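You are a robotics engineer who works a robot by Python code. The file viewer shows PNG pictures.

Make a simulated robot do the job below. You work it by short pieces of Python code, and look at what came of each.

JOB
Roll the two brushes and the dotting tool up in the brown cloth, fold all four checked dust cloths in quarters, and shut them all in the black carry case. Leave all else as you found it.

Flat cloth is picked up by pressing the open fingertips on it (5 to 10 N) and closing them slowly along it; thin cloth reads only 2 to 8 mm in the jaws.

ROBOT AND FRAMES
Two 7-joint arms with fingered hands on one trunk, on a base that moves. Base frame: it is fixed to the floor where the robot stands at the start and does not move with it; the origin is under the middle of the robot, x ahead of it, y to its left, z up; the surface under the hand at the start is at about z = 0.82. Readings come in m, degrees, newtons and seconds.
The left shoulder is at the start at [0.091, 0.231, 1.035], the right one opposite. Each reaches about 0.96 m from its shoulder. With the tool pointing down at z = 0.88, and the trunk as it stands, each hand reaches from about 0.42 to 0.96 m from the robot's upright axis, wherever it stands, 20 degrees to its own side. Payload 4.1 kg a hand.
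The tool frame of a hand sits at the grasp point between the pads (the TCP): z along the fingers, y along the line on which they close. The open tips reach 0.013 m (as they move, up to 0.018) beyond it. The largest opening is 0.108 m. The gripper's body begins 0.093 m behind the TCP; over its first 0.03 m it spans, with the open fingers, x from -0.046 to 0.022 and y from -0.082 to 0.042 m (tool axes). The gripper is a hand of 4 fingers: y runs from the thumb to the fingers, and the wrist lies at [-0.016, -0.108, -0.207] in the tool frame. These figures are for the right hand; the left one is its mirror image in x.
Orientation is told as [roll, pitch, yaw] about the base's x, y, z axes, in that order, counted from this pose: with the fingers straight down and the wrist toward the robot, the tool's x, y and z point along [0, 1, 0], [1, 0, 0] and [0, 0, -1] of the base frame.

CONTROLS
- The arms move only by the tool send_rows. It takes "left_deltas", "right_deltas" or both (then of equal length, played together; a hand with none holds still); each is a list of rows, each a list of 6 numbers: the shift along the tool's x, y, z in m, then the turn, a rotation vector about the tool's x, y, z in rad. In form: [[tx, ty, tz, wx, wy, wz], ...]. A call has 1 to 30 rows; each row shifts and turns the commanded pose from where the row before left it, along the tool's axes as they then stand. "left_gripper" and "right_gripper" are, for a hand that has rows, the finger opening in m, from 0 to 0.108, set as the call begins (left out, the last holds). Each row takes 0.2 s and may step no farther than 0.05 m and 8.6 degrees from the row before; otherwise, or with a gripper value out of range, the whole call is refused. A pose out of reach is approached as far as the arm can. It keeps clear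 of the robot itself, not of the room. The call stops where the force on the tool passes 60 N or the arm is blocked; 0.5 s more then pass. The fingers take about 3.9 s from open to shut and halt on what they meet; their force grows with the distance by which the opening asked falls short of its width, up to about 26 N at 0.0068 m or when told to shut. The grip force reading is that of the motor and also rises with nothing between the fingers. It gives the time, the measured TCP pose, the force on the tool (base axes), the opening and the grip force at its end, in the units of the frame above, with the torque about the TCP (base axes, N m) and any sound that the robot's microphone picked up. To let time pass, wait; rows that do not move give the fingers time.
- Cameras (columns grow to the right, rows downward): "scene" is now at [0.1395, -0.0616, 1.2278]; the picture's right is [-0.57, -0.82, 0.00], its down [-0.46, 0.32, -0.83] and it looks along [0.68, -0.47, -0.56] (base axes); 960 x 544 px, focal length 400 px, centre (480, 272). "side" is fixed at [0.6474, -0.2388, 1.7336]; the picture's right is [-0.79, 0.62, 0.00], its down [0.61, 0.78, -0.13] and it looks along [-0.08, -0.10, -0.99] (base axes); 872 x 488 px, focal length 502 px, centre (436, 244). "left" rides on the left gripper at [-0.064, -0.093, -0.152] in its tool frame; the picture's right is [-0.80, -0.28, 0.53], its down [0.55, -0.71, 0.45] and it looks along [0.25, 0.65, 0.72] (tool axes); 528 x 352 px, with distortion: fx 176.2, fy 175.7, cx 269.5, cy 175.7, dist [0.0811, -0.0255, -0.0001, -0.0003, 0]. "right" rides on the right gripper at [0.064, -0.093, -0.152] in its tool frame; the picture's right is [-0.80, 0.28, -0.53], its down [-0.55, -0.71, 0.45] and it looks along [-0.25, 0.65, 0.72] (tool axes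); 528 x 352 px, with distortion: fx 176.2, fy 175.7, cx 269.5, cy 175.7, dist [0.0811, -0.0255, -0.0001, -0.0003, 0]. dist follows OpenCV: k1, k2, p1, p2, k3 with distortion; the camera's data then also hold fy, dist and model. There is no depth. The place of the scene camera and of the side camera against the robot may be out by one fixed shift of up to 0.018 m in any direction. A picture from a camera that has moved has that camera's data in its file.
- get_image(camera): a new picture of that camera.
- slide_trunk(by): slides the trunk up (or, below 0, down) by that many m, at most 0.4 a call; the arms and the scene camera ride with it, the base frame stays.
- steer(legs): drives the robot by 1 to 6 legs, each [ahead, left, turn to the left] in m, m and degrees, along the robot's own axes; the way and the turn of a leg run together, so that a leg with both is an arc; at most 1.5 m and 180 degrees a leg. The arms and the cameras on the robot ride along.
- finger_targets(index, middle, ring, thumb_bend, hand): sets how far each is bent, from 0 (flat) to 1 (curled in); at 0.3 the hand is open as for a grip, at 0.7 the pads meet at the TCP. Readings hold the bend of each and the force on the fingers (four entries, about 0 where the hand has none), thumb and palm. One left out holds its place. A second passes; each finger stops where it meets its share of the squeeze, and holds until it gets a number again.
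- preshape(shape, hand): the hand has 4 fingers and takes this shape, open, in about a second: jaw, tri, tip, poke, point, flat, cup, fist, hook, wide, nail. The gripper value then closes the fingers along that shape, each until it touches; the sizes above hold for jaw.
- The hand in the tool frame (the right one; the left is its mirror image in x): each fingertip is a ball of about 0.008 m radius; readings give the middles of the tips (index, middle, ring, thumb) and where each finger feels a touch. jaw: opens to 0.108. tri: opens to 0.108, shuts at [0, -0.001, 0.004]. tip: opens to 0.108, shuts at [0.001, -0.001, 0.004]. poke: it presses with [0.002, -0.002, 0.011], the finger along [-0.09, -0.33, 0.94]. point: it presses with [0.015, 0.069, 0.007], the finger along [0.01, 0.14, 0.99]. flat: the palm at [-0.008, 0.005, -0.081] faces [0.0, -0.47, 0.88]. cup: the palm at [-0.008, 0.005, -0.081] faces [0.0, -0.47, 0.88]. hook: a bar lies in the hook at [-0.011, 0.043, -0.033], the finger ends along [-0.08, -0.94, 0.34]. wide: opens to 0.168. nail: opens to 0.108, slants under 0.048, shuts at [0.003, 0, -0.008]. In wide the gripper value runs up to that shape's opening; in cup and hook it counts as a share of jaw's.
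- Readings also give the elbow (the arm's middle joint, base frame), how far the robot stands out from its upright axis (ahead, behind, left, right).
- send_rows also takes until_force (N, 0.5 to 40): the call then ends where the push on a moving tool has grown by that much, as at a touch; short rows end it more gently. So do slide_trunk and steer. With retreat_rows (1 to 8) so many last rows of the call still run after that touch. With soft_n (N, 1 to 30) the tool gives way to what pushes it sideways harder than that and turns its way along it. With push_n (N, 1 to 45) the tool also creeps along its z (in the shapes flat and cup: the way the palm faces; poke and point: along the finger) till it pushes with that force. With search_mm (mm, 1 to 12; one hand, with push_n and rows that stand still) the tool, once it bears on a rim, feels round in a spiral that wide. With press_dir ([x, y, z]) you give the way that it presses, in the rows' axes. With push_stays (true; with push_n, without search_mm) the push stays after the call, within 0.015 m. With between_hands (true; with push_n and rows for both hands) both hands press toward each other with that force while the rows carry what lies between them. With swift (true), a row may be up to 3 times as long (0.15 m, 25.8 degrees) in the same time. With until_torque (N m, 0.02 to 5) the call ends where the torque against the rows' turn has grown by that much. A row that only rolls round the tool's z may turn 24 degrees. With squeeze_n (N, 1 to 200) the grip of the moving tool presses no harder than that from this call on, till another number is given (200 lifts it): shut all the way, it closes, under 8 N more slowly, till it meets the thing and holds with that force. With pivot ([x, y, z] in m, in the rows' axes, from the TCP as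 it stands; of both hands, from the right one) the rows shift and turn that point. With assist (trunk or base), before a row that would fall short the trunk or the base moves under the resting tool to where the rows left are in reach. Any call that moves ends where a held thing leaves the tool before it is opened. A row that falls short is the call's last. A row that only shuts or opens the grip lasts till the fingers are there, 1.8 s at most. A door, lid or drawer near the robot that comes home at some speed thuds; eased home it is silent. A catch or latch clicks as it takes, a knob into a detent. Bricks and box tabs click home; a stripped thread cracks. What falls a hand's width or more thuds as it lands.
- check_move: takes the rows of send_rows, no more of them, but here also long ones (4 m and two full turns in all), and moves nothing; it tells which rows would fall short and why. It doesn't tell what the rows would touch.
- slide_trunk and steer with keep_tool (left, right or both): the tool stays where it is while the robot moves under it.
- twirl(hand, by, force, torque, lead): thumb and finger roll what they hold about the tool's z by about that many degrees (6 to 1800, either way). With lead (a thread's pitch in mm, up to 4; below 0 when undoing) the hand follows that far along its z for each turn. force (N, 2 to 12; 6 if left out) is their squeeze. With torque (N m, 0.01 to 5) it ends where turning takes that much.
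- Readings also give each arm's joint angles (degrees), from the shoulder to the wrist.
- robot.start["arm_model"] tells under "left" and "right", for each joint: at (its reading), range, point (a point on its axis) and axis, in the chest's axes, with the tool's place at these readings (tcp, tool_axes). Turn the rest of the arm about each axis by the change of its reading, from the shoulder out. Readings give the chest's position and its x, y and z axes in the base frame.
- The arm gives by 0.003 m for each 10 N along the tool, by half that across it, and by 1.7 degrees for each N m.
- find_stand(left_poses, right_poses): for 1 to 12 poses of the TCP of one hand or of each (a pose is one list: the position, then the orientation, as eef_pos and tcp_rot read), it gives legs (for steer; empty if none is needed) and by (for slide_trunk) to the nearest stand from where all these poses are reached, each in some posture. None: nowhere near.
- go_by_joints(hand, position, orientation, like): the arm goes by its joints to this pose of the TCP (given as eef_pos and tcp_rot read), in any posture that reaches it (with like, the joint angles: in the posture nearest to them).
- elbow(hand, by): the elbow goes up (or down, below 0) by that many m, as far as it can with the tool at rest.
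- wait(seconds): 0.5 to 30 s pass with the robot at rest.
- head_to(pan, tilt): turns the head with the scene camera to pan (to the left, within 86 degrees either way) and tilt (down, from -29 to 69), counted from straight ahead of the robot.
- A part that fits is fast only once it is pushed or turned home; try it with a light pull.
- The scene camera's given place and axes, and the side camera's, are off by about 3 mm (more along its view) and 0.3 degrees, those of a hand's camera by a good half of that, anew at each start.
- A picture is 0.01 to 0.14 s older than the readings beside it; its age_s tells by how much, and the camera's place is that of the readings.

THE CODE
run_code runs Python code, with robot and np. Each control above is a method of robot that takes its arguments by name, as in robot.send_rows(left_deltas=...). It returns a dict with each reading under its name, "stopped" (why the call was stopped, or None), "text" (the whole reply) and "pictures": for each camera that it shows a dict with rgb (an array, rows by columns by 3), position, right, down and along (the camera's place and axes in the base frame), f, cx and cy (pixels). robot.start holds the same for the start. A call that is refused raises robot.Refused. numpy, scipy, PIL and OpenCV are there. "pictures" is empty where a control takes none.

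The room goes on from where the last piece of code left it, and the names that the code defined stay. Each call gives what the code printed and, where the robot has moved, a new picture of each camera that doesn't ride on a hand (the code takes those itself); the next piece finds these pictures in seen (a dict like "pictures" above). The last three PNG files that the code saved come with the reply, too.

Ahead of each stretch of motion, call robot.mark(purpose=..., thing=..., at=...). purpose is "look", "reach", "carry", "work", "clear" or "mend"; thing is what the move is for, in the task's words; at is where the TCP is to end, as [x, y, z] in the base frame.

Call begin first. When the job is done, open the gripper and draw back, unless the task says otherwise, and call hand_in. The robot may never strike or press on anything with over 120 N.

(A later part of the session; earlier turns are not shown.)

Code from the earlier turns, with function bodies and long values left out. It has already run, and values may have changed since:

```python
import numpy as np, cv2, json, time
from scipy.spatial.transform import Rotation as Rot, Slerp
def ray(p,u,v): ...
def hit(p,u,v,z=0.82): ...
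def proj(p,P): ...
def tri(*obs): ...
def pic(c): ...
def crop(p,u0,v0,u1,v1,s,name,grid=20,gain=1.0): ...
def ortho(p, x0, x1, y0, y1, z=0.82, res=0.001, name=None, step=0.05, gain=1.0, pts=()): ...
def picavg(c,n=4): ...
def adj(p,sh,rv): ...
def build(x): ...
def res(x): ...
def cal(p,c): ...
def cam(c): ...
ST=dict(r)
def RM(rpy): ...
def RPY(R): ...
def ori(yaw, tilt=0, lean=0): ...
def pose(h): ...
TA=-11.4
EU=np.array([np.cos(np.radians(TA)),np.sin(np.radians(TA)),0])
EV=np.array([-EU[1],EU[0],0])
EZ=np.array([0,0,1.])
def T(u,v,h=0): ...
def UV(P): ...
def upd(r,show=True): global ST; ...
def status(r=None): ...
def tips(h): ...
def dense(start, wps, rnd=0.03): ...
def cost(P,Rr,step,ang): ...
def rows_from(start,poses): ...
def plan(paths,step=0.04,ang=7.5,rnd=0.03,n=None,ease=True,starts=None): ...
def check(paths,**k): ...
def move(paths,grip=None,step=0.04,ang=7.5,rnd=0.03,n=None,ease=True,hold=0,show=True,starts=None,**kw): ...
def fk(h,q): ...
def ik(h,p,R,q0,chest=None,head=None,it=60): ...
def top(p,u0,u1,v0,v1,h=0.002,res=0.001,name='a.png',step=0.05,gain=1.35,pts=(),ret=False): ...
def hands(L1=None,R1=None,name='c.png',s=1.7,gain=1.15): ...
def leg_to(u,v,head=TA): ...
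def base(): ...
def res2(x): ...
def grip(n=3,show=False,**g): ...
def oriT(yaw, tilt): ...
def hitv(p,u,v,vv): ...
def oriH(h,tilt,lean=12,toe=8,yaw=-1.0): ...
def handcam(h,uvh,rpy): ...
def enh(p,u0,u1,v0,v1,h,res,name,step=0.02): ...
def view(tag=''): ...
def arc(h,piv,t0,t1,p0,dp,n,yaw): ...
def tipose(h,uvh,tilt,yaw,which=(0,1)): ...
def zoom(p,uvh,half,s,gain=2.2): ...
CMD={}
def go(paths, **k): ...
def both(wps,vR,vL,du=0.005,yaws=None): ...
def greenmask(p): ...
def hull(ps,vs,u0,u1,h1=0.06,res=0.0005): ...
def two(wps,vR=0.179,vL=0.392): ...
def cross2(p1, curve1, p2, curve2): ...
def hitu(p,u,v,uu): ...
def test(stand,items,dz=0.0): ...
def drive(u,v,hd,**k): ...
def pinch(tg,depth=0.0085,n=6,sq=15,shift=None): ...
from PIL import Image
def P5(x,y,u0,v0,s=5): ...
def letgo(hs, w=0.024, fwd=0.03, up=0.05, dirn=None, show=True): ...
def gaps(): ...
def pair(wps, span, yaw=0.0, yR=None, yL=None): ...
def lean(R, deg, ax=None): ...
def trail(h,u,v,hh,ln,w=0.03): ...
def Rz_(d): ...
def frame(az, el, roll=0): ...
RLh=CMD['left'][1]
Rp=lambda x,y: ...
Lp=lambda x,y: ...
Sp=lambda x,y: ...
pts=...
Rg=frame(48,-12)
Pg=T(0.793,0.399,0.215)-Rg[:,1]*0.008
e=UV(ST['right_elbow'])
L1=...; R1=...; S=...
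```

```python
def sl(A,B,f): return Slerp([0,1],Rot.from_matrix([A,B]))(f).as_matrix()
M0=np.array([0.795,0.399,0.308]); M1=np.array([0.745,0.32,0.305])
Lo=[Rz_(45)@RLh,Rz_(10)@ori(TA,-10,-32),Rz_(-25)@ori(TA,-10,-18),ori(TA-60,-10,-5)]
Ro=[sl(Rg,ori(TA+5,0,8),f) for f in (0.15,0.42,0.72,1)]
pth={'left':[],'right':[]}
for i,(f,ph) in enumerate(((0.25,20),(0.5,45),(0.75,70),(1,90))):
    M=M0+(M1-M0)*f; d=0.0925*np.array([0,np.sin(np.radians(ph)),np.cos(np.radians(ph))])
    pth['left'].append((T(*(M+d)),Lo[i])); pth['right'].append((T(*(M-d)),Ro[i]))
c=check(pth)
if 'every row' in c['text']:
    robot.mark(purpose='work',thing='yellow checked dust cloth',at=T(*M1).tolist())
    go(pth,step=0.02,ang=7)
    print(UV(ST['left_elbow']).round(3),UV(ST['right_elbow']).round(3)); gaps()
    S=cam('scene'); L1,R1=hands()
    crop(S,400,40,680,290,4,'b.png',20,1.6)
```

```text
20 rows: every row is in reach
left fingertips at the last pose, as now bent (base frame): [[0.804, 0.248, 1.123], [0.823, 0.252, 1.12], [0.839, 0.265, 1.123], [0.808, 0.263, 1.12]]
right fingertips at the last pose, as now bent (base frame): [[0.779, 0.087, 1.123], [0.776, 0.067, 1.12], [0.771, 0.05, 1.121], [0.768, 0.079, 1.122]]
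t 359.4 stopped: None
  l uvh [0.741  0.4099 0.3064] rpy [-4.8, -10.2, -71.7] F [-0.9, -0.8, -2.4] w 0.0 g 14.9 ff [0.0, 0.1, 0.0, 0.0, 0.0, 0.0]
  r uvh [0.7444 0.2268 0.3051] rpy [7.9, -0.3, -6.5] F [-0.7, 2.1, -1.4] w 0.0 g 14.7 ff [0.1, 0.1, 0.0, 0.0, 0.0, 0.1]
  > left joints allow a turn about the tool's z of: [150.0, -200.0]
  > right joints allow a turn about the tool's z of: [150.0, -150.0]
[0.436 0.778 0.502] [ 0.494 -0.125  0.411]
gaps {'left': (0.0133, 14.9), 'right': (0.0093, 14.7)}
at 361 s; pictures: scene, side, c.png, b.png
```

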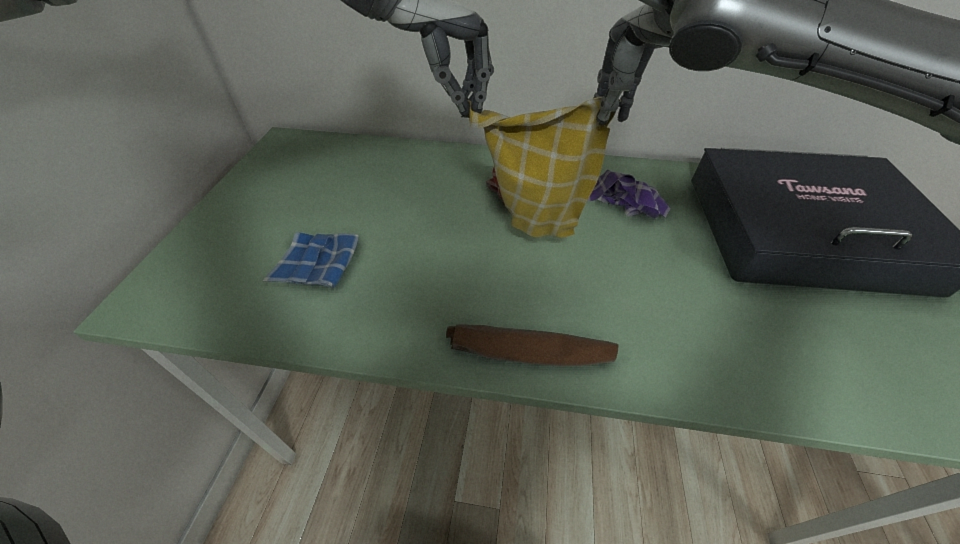

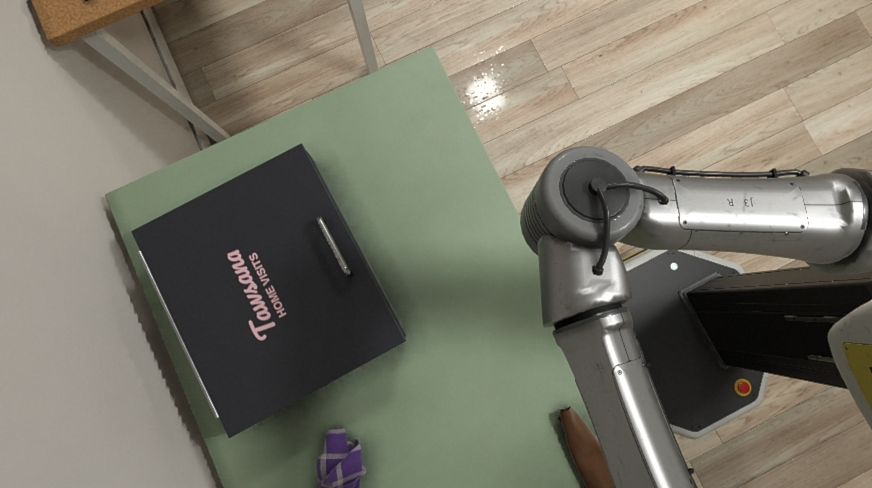

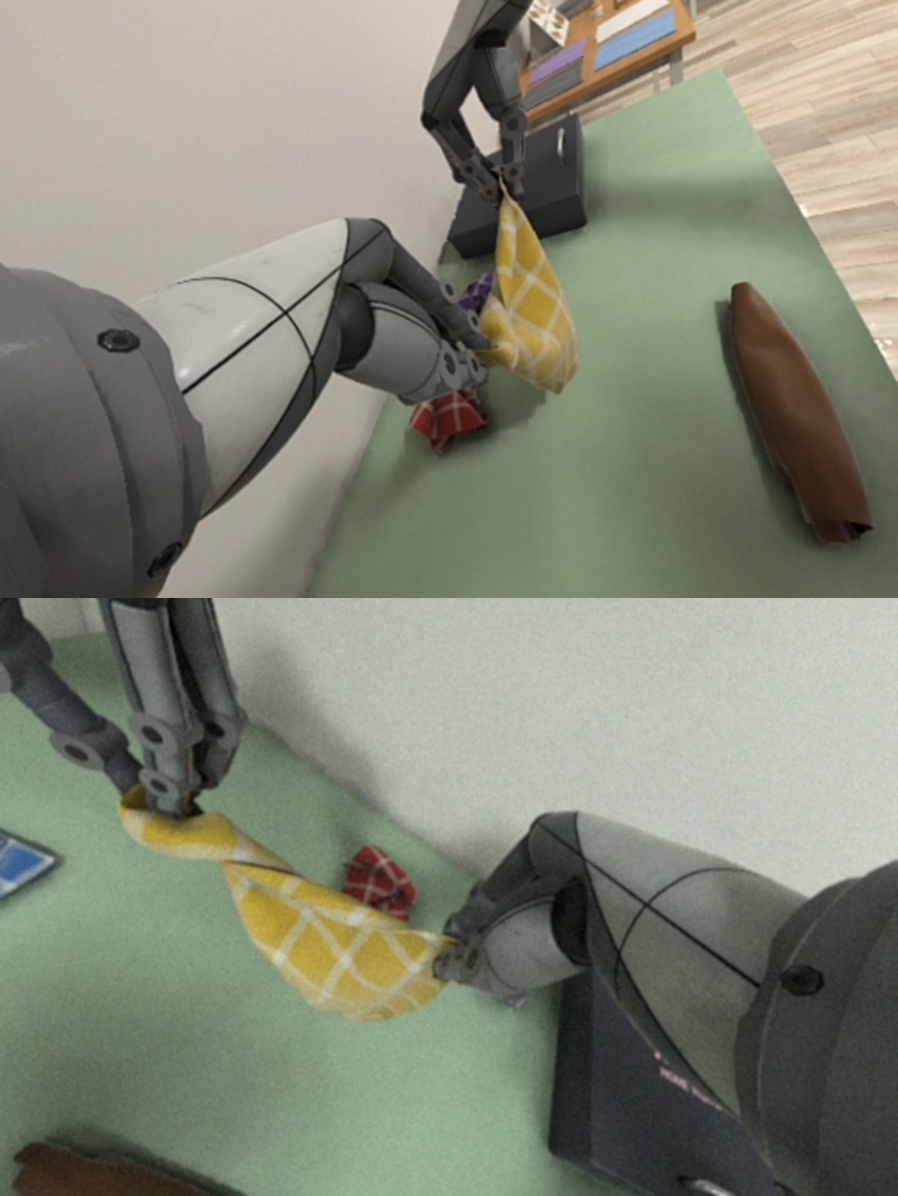

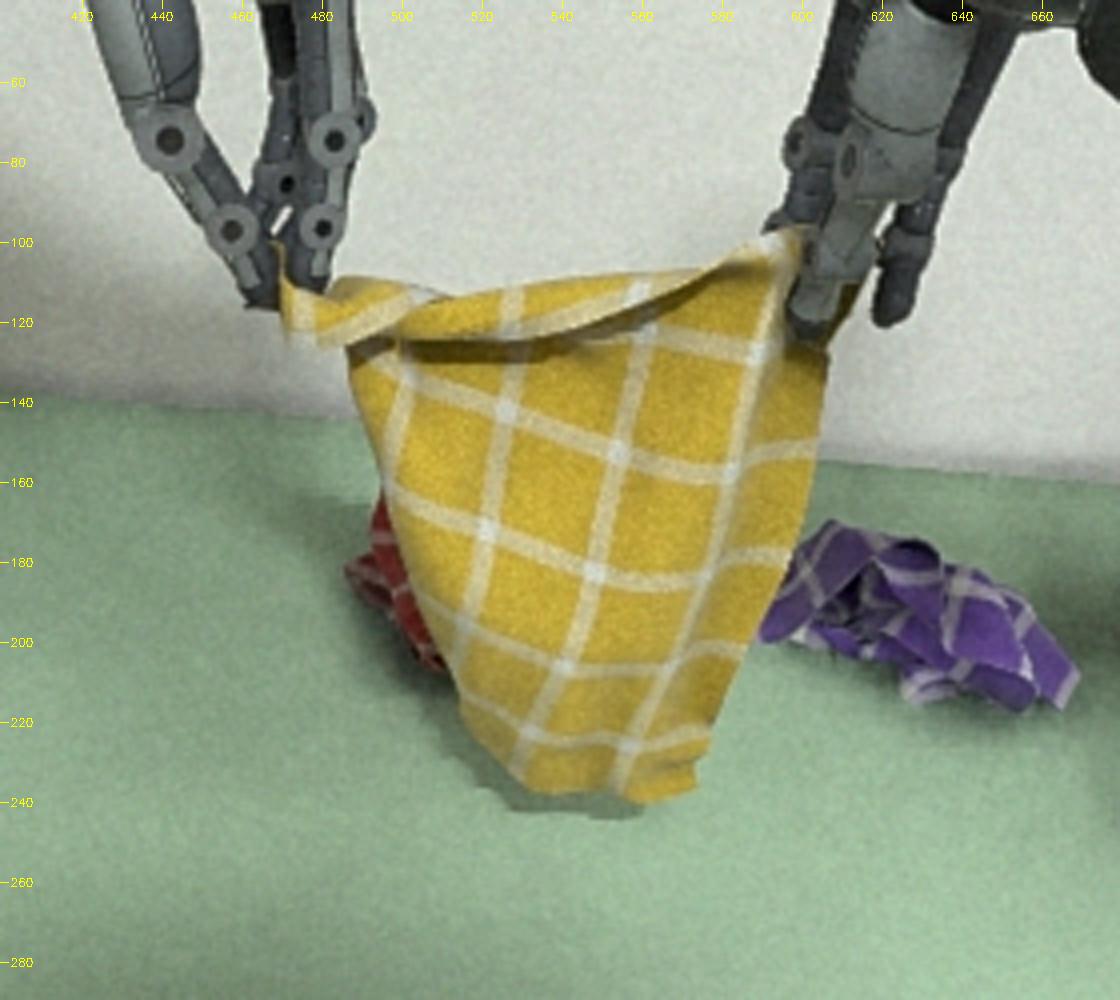

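```python
def frameL(az,el,roll=0):
    # left hand: tool z at table azimuth az; tool -x (index side) up
    return frame(az,el)@Rz_(180+roll)
robot.mark(purpose='mend',thing='yellow checked dust cloth',at=T(0.75,0.27,0.385).tolist())
RRh=ori(TA+8,-10,0)
go({'left':[(T(0.742,0.405,0.27),ori(TA-55,-10,-8))],'right':[(T(0.75,0.27,0.385),RRh)]},step=0.025,show=False)
go({'left':[(T(0.742,0.405,0.268),ori(TA-55,-10,-8))]},n=4,ease=False,grip={'left':0.032},show=False)
go({'left':[(T(0.735,0.45,0.29),ori(TA-40,-10,-20)),(T(0.70,0.50,0.24),frameL(-65,-35))]},step=0.03)
print(UV(ST['left_elbow']).round(3),UV(ST['right_elbow']).round(3)); gaps()
S=cam('scene'); L1,R1=hands()
crop(S,440,20,720,270,4,'b.png',20,1.6)
```

```text
t 368.7 stopped: None
  l uvh [0.6965 0.4973 0.2411] rpy [-54.9, -0.4, 13.7] F [1.1, 2.1, 1.6] w 0.0322 g 0.0 ff [0.0, 0.0, 0.1, 0.0, 0.1, 0.1]
  r uvh [0.7497 0.2702 0.3847] rpy [0.0, -10.1, -3.3] F [0.2, 0.5, -2.0] w 0.0 g 14.4 ff [0.1, 0.1, 0.0, 0.0, 0.1, 0.0]
  > left joints allow a turn about the tool's z of: [360.0, -70.0]
[0.317 0.886 0.361] [ 0.511 -0.077  0.458]
gaps {'left': (0.0476, 0.0), 'right': (0.011, 14.4)}
at 370 s; pictures: scene, side, c.png, b.png
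```

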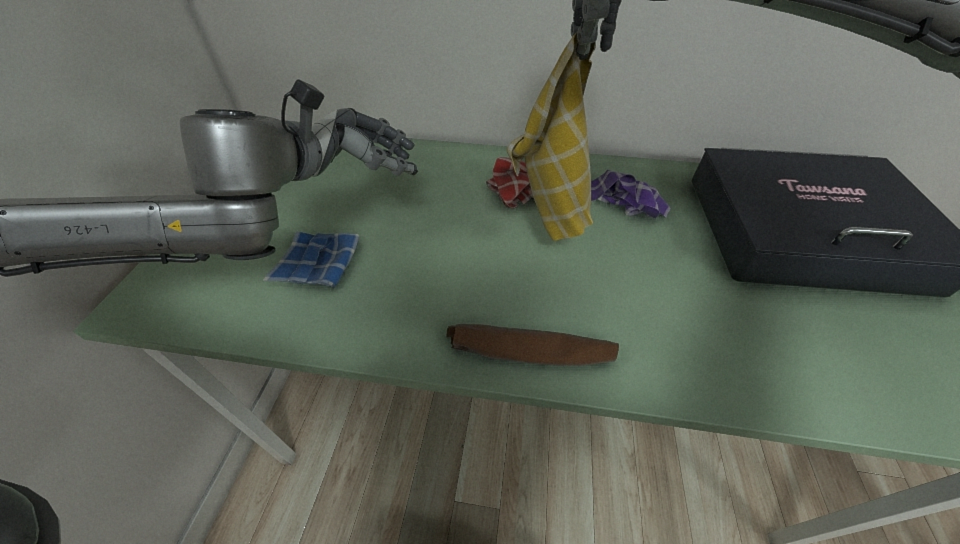

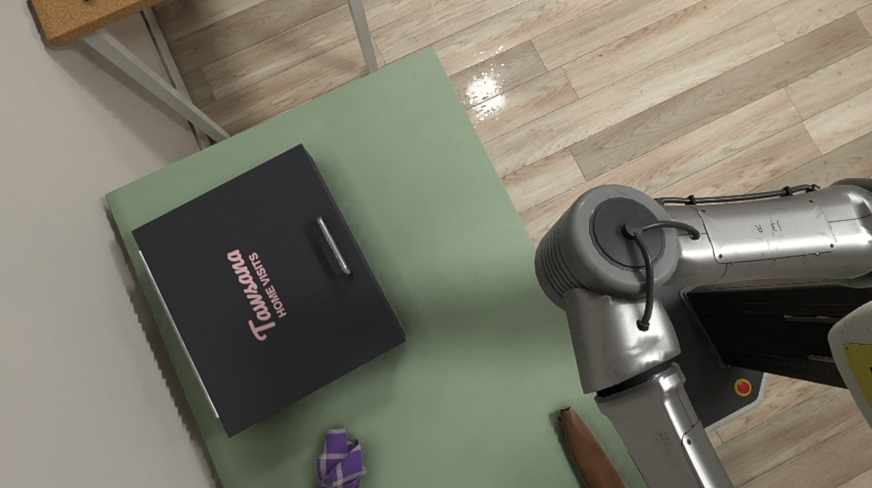

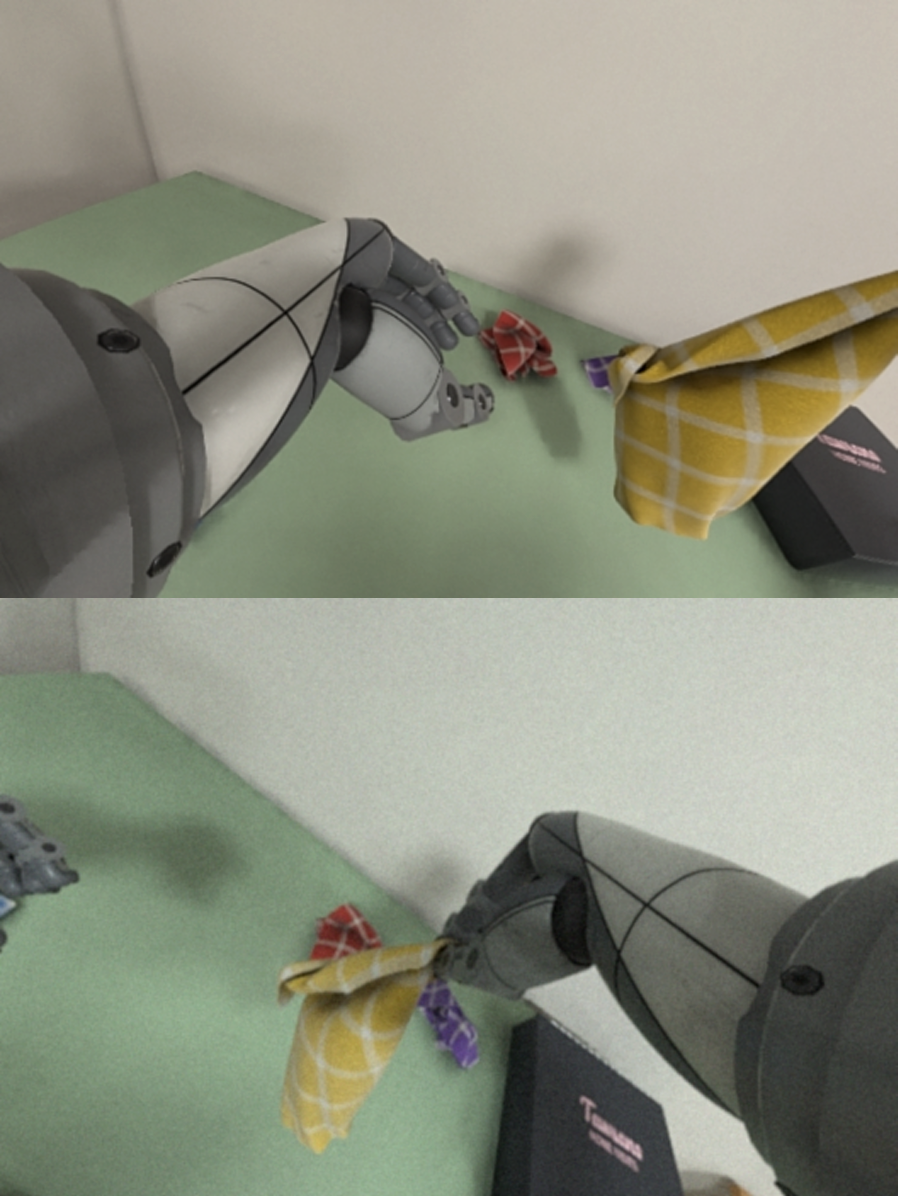

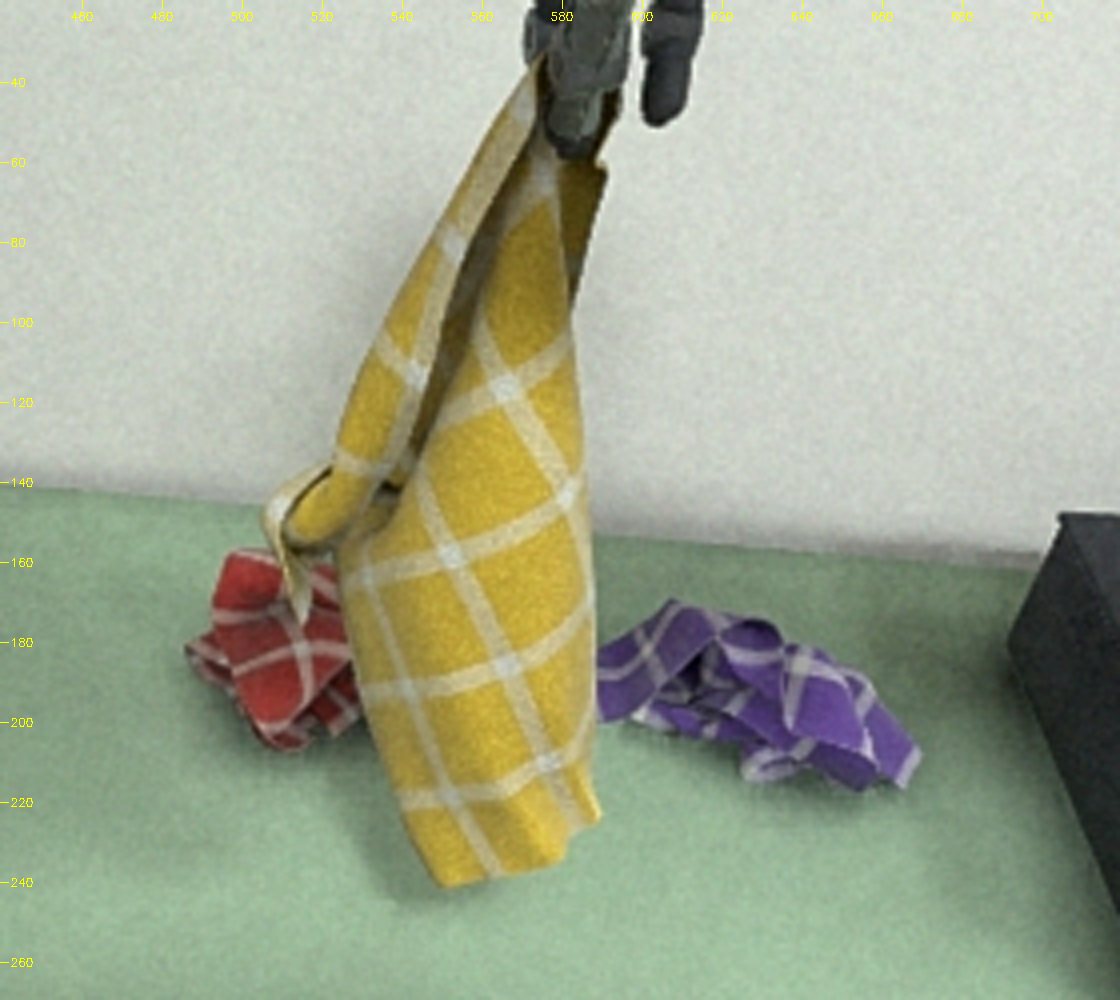

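```python
crop(L1,345,180,445,260,10,'a.png',10,1.4)
crop(R1,150,195,230,260,12,'b.png',10,1.2)
crop(S,495,115,565,190,12,'c.png',10,1.6)
```

```text
at 370 s; pictures: a.png, b.png, c.png
```

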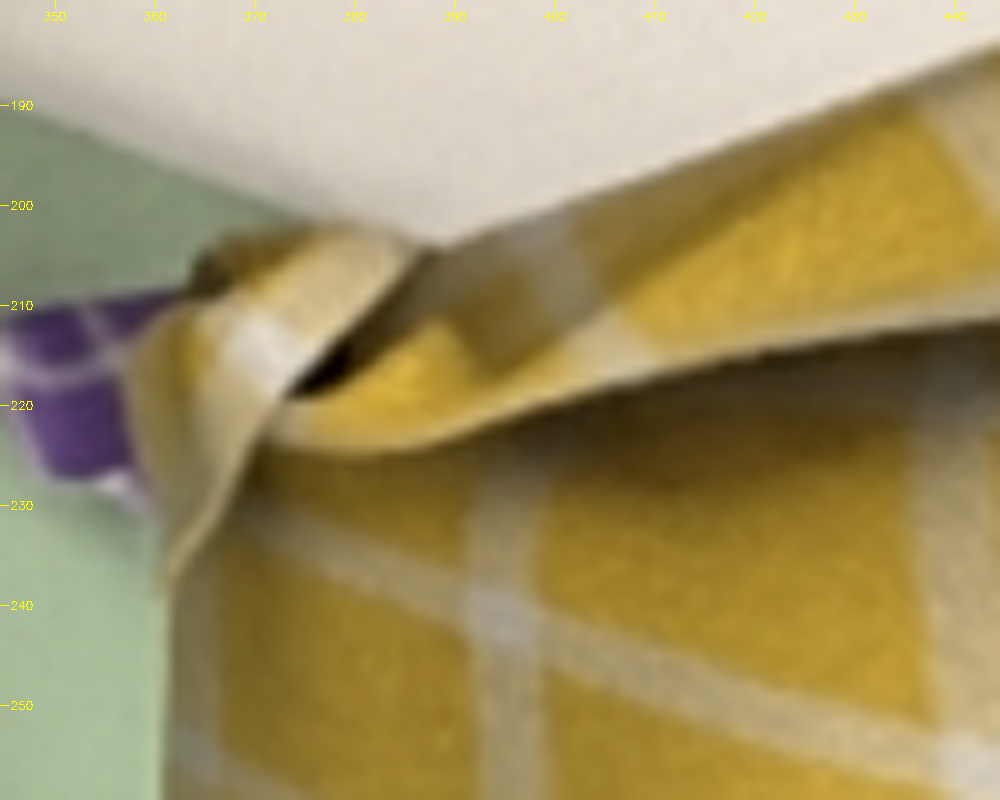

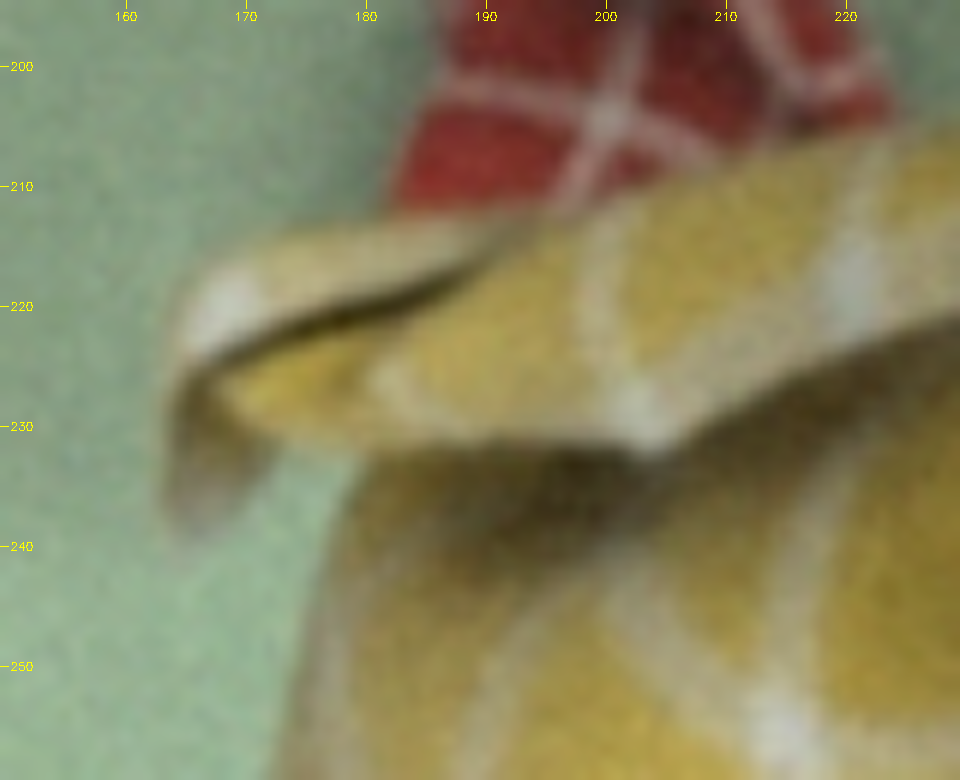

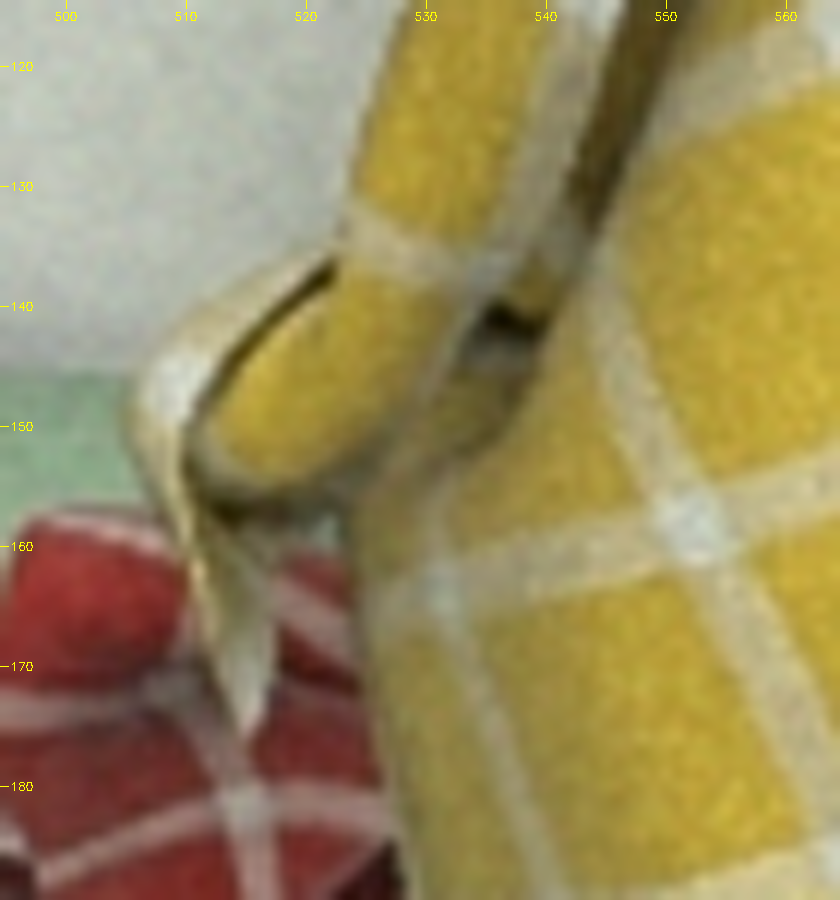

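```python
def shake(h,offs,**k):
    p,R=CMD.get(h,pose(h)); ps=[(p+o[0]*EU+o[1]*EV+o[2]*EZ,R) for o in offs]
    rows=rows_from((p,R),ps)
    r=upd(robot.send_rows(**{h+'_deltas':rows},swift=True,**k))
    if r['stopped']: CMD.pop(h,None)
    else: CMD[h]=ps[-1]
    return r
robot.mark(purpose='mend',thing='yellow checked dust cloth',at=T(0.75,0.27,0.385).tolist())
offs=[(0,0,0.04),(0,0,0.11),(0.0,0,0.11),(0.03,0,-0.02),(-0.02,0,0.11),(0.03,0,-0.02),(0,0,0.0),(0,0,0)]
p,R=CMD['right']; c=robot.check_move(right_deltas=rows_from((p,R),[(p+o[0]*EU+o[2]*EZ,R) for o in offs])); print(c['text'][:200])
if 'every row' in c['text']:
    shake('right',offs)
    robot.wait(seconds=0.5)
    gaps()
    S=cam('scene'); L1,R1=hands()
    crop(S,440,20,720,270,4,'b.png',20,1.6)
```

```text
every row is in reach
right fingertips at the last pose, as now bent (base frame): [[0.795, 0.122, 1.201], [0.792, 0.107, 1.2], [0.786, 0.089, 1.204], [0.783, 0.117, 1.2]]
t 373.4 stopped: None
  l uvh [0.6969 0.4972 0.2409] rpy [-54.9, -0.4, 13.7] F [-0.8, 2.7, 1.0] w 0.0322 g 0.0 ff [0.0, 0.1, 0.0, 0.0, 0.0, 0.0]
  r uvh [0.748  0.2702 0.3861] rpy [0.1, -10.1, -3.3] F [0.3, -0.3, -2.3] w 0.0 g 15.1 ff [0.0, 0.0, 0.1, 0.0, 0.0, 0.1]
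  > right joints allow a turn about the tool's z of: [140.0, -150.0]
gaps {'left': (0.0476, 0.0), 'right': (0.0103, 15.1)}
at 375 s; pictures: scene, side, c.png, b.png
```

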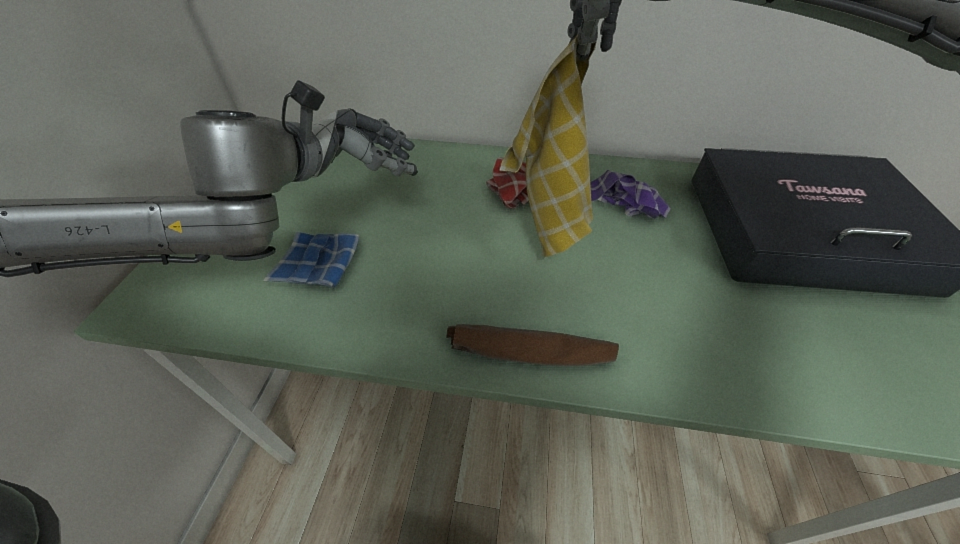

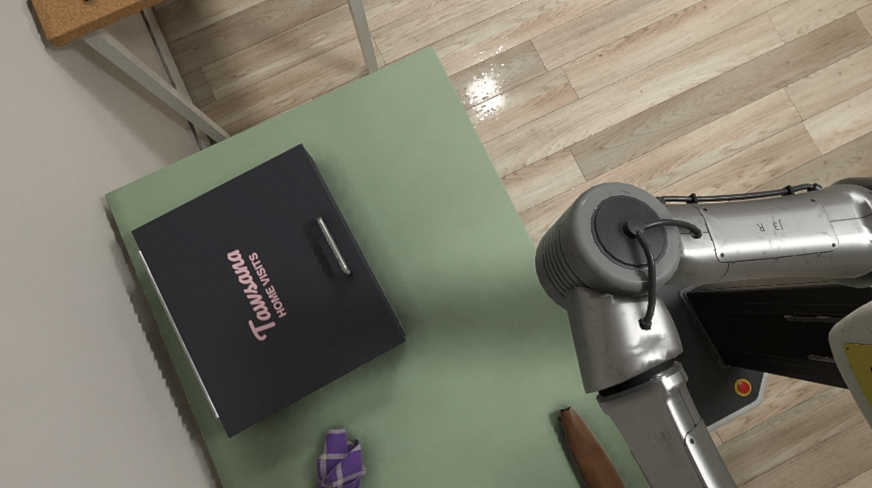

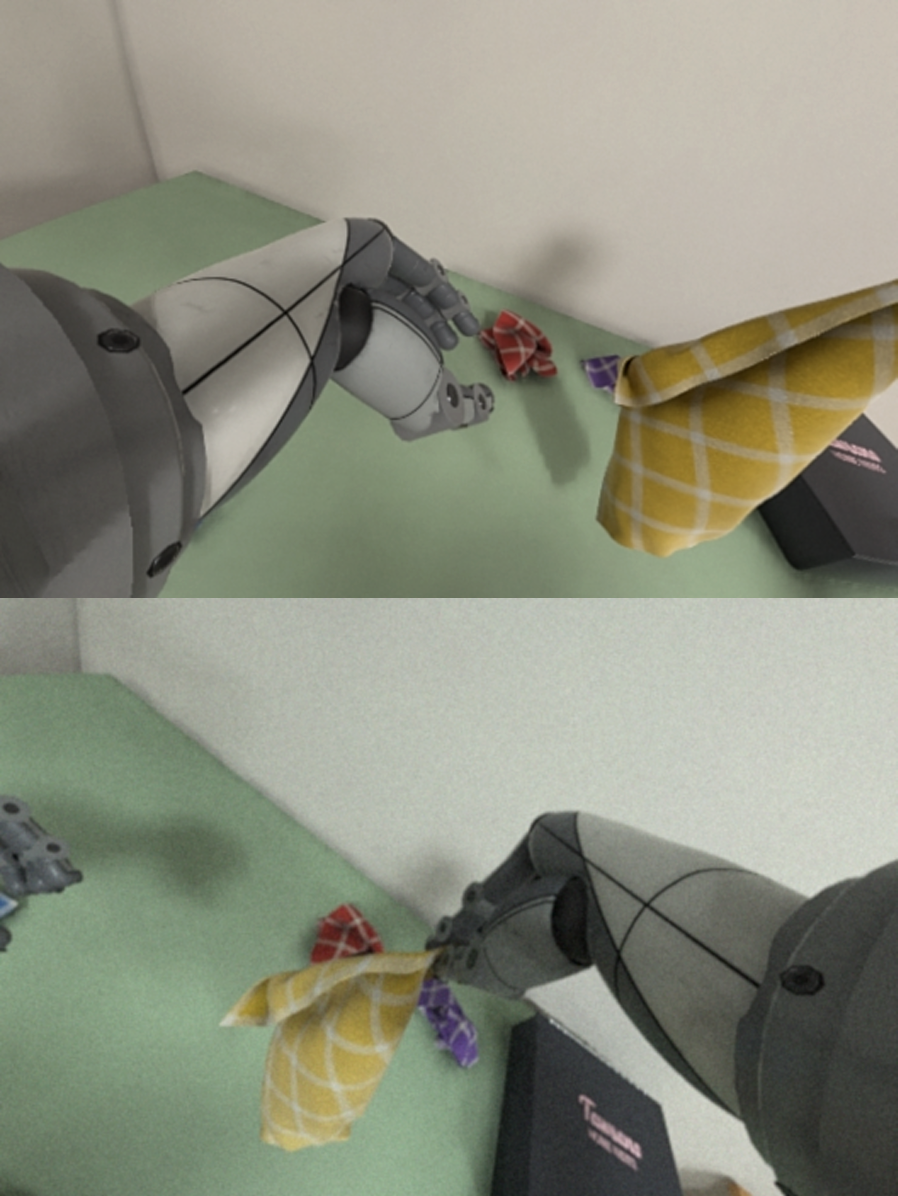

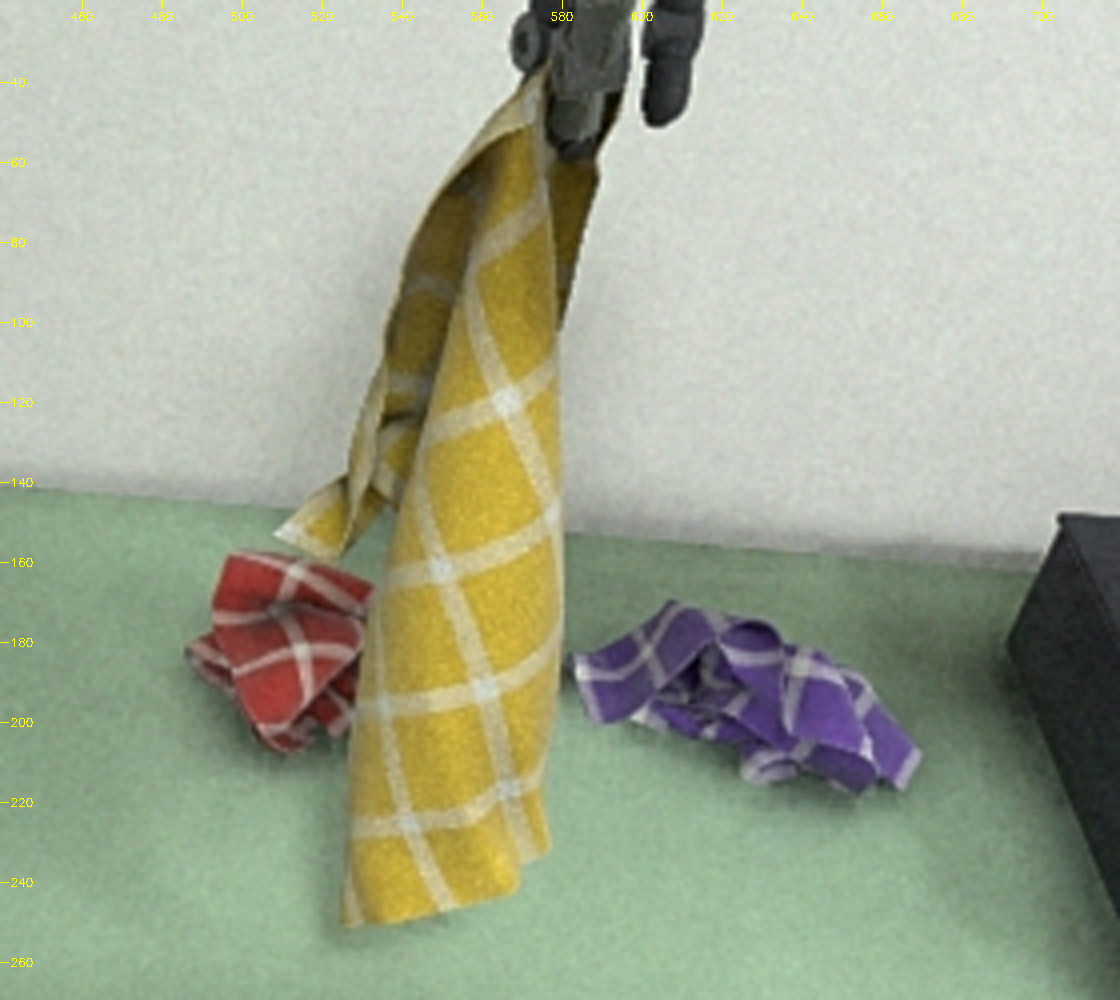

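```python
crop(L1,345,180,465,270,8,'a.png',10,1.4)
crop(R1,120,195,220,275,10,'b.png',10,1.2)
crop(S,495,100,565,175,12,'c.png',10,2.0)
```

```text
at 375 s; pictures: a.png, b.png, c.png
```

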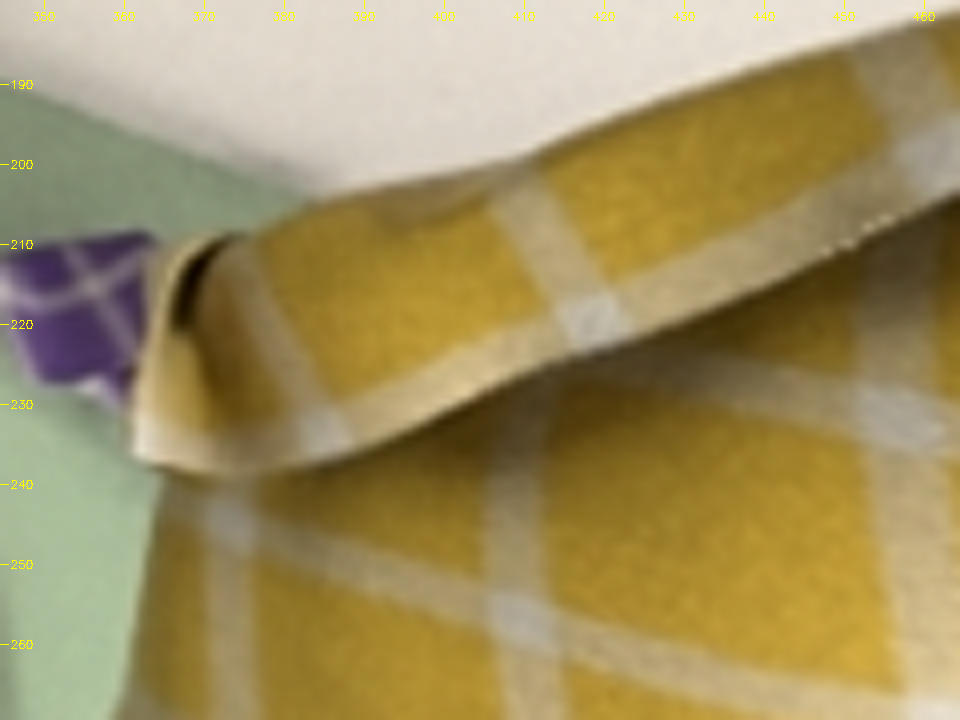

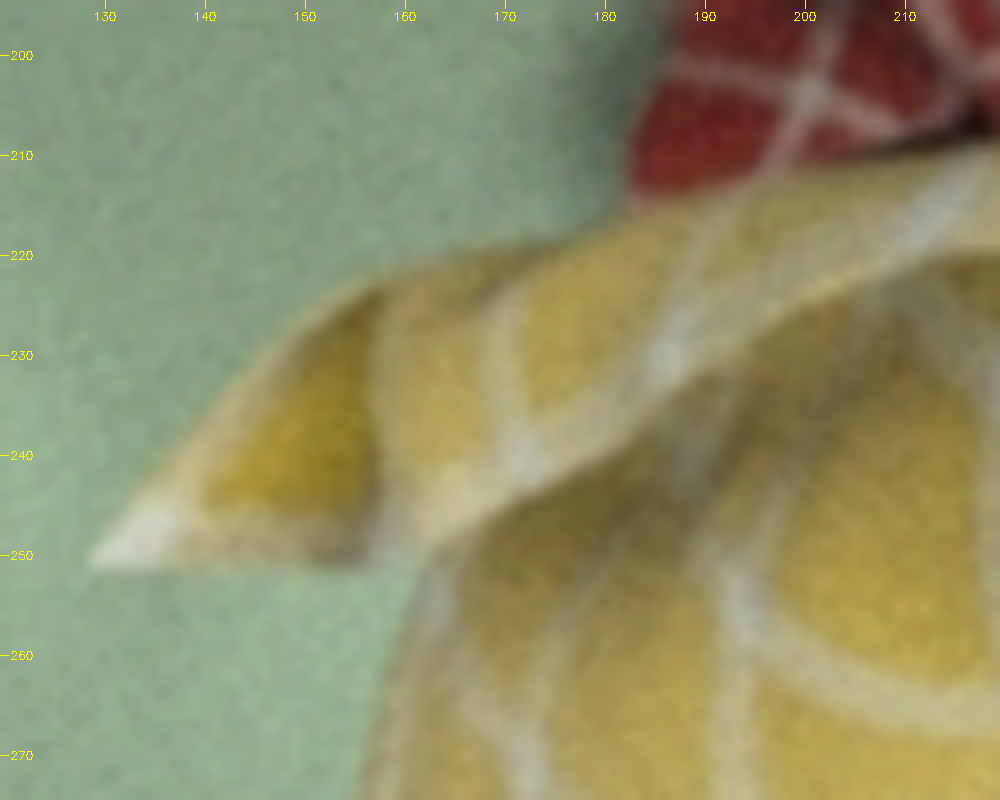

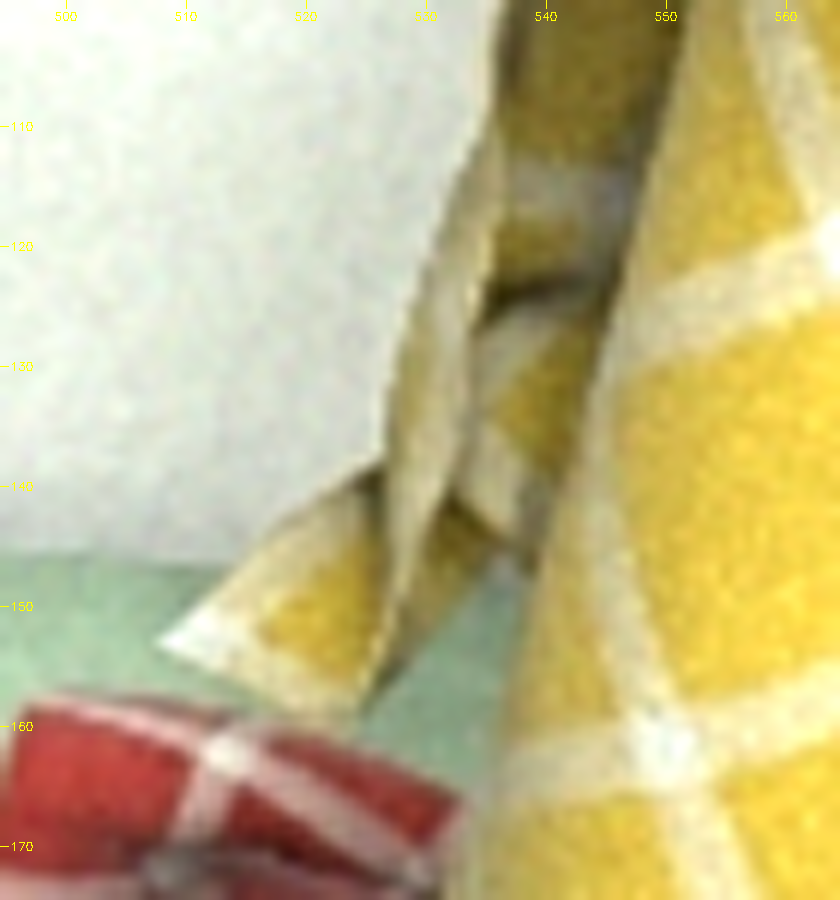

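```python
Lp=lambda x,y:(L1,*P5(x,y,345,180,8)); Rp=lambda x,y:(R1,*P5(x,y,120,195,10)); Sp=lambda x,y:(S,*P5(x,y,495,100,12))
pts={'A':(Lp(133,456),Rp(88,562),Sp(158,643)),
'bend':(Lp(235,478),Rp(370,568),Sp(350,722)),
'r1c0':(Lp(325,433),Rp(395,520),Sp(405,600)),
'r2c0':(Lp(592,322),Rp(520,462)),
'r3c0':(Lp(935,160),Rp(668,355)),
'AB':(Lp(205,240),Rp(375,288),Sp(378,468)),
}
X={}
for k,p in pts.items():
    X[k],e=tri(*p); print(k,UV(X[k]).round(4),np.round(np.array(e)*1000,1))
e1=X['bend']-X['A']; e2=X['AB']-X['A']; n=np.cross(e1,e2); n/=np.linalg.norm(n)
M3=np.stack([EU,EV,EZ]); print((M3@e1).round(4),(M3@e2).round(4),(M3@n).round(2),np.degrees(np.arccos(e1@e2/np.linalg.norm(e1)/np.linalg.norm(e2))))
```

```text
A [0.7142 0.3624 0.2336] [14.4 12.8 16.7]
bend [0.7288 0.3358 0.2208] [ 8.9  8.2 11.4]
r1c0 [0.7287 0.3334 0.2383] [ 8.8  8.6 13.3]
r2c0 [0.7251 0.3302 0.272 ] [4.7 4.7]
r3c0 [0.7247 0.3241 0.314 ] [4.2 4.2]
AB [0.7511 0.3491 0.2449] [11.9 15.2 21.4]
[ 0.0145 -0.0267 -0.0129] [ 0.0369 -0.0133  0.0112] [-0.42 -0.57  0.71] 56.291949087086024
at 375 s; pictures: none, as the robot has not moved
```

```python
S=cam('scene'); L1=cam('left'); R1=cam('right'); S2=cam('scene')
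print(np.abs(S['rgb'][100:260,490:600].astype(float)-S2['rgb'][100:260,490:600]).max())
crop(L1,345,180,465,270,8,'a.png',10,1.4)
crop(R1,120,195,220,275,10,'b.png',10,1.2)
crop(S,495,100,565,175,12,'c.png',10,2.0)
```

```text
116.0
at 379 s; pictures: a.png, b.png, c.png
```

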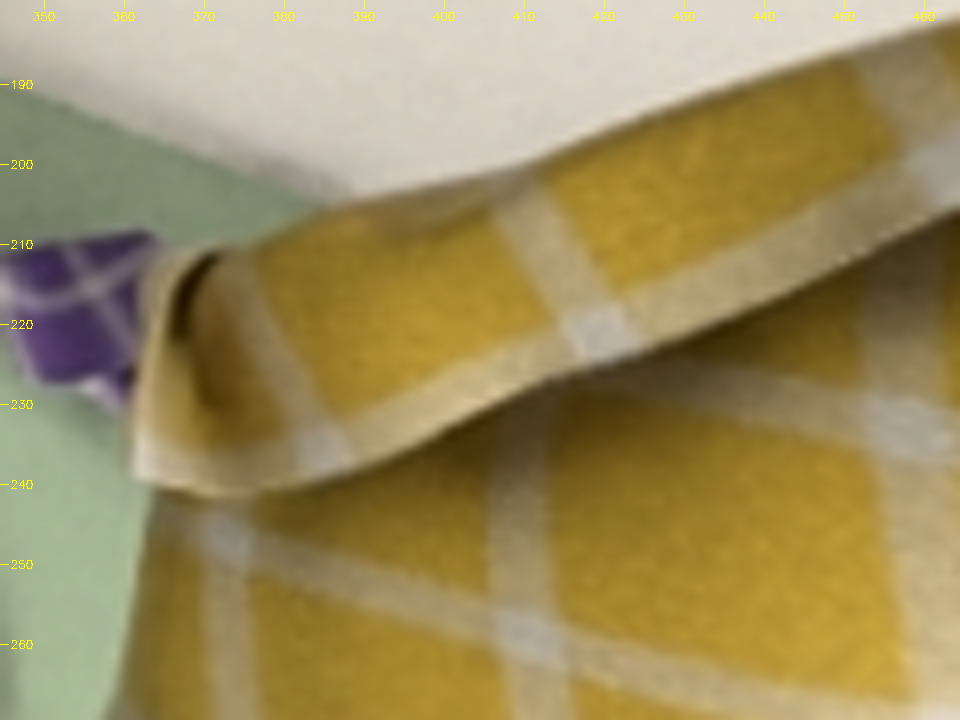

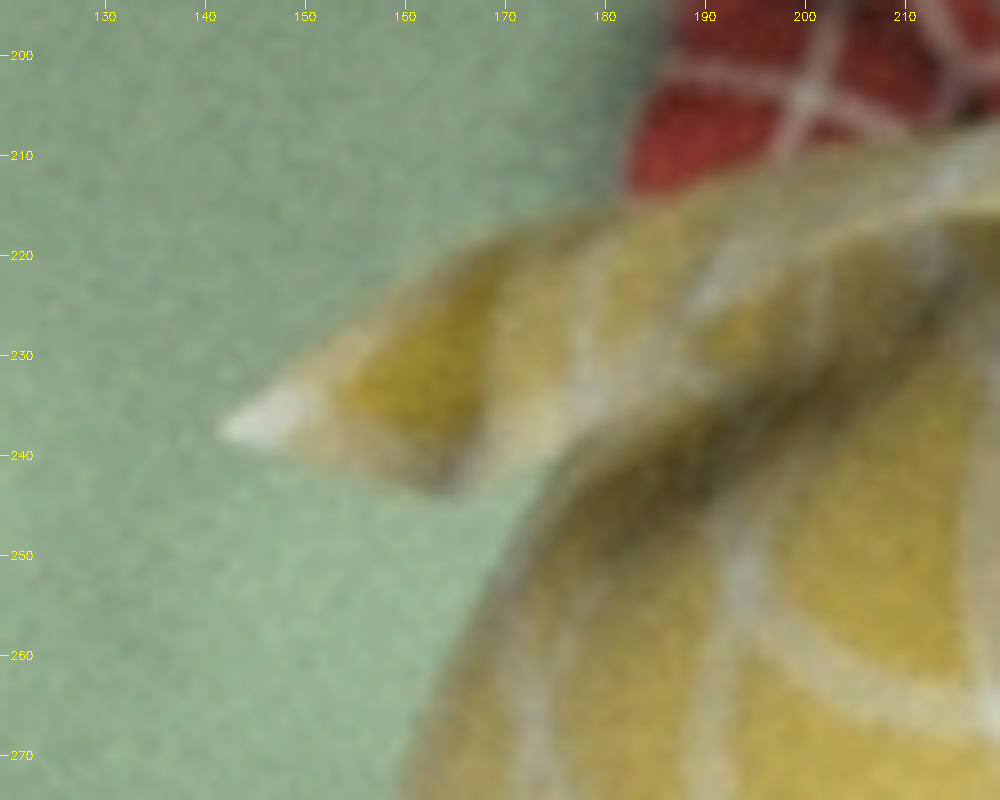

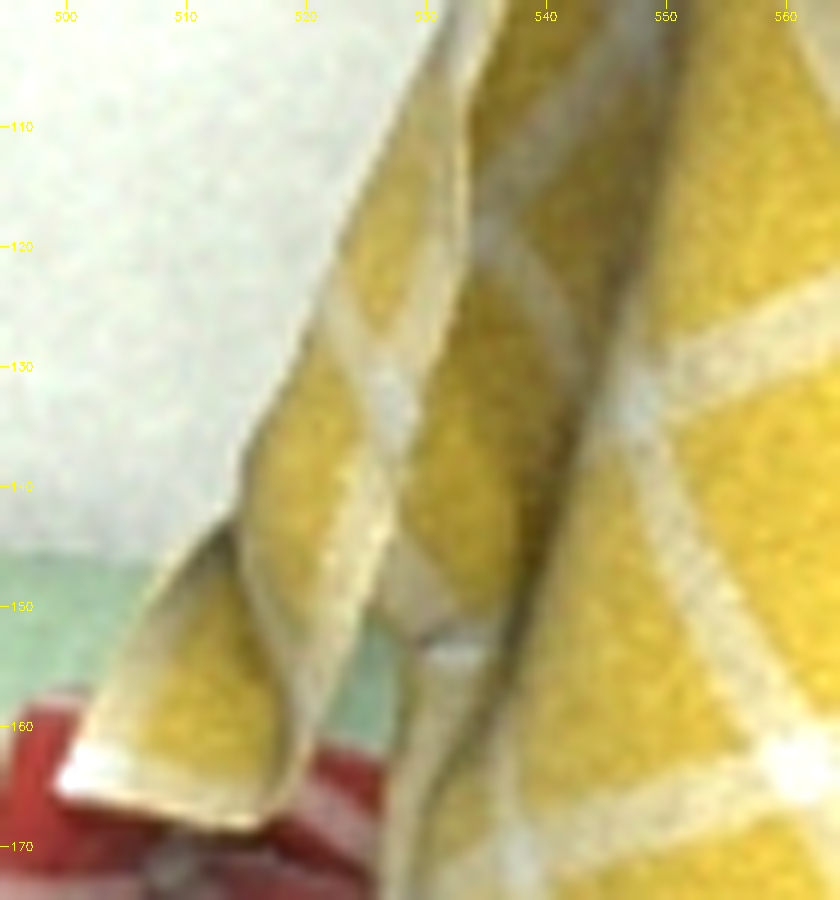

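```python
def tipx(p):
    a=p['rgb'][120:185,485:560].astype(int); m=(a[...,0]>a[...,2]+25)&(a[...,1]>0.75*a[...,0])&(a[...,0]>a[...,1])
    ys,xs=np.nonzero(m); return xs.min()+485
robot.wait(seconds=4)
print([tipx(cam('scene')) for i in range(8)])
S=cam('scene'); L1=cam('left'); R1=cam('right')
crop(L1,345,180,465,270,8,'a.png',10,1.4)
crop(R1,120,195,220,275,10,'b.png',10,1.2)
crop(S,495,100,565,175,12,'c.png',10,2.0)
```

```text
[np.int64(493), np.int64(493), np.int64(493), np.int64(493), np.int64(493), np.int64(493), np.int64(493), np.int64(492)]
at 384 s; pictures: scene, side, a.png, b.png, c.png
```

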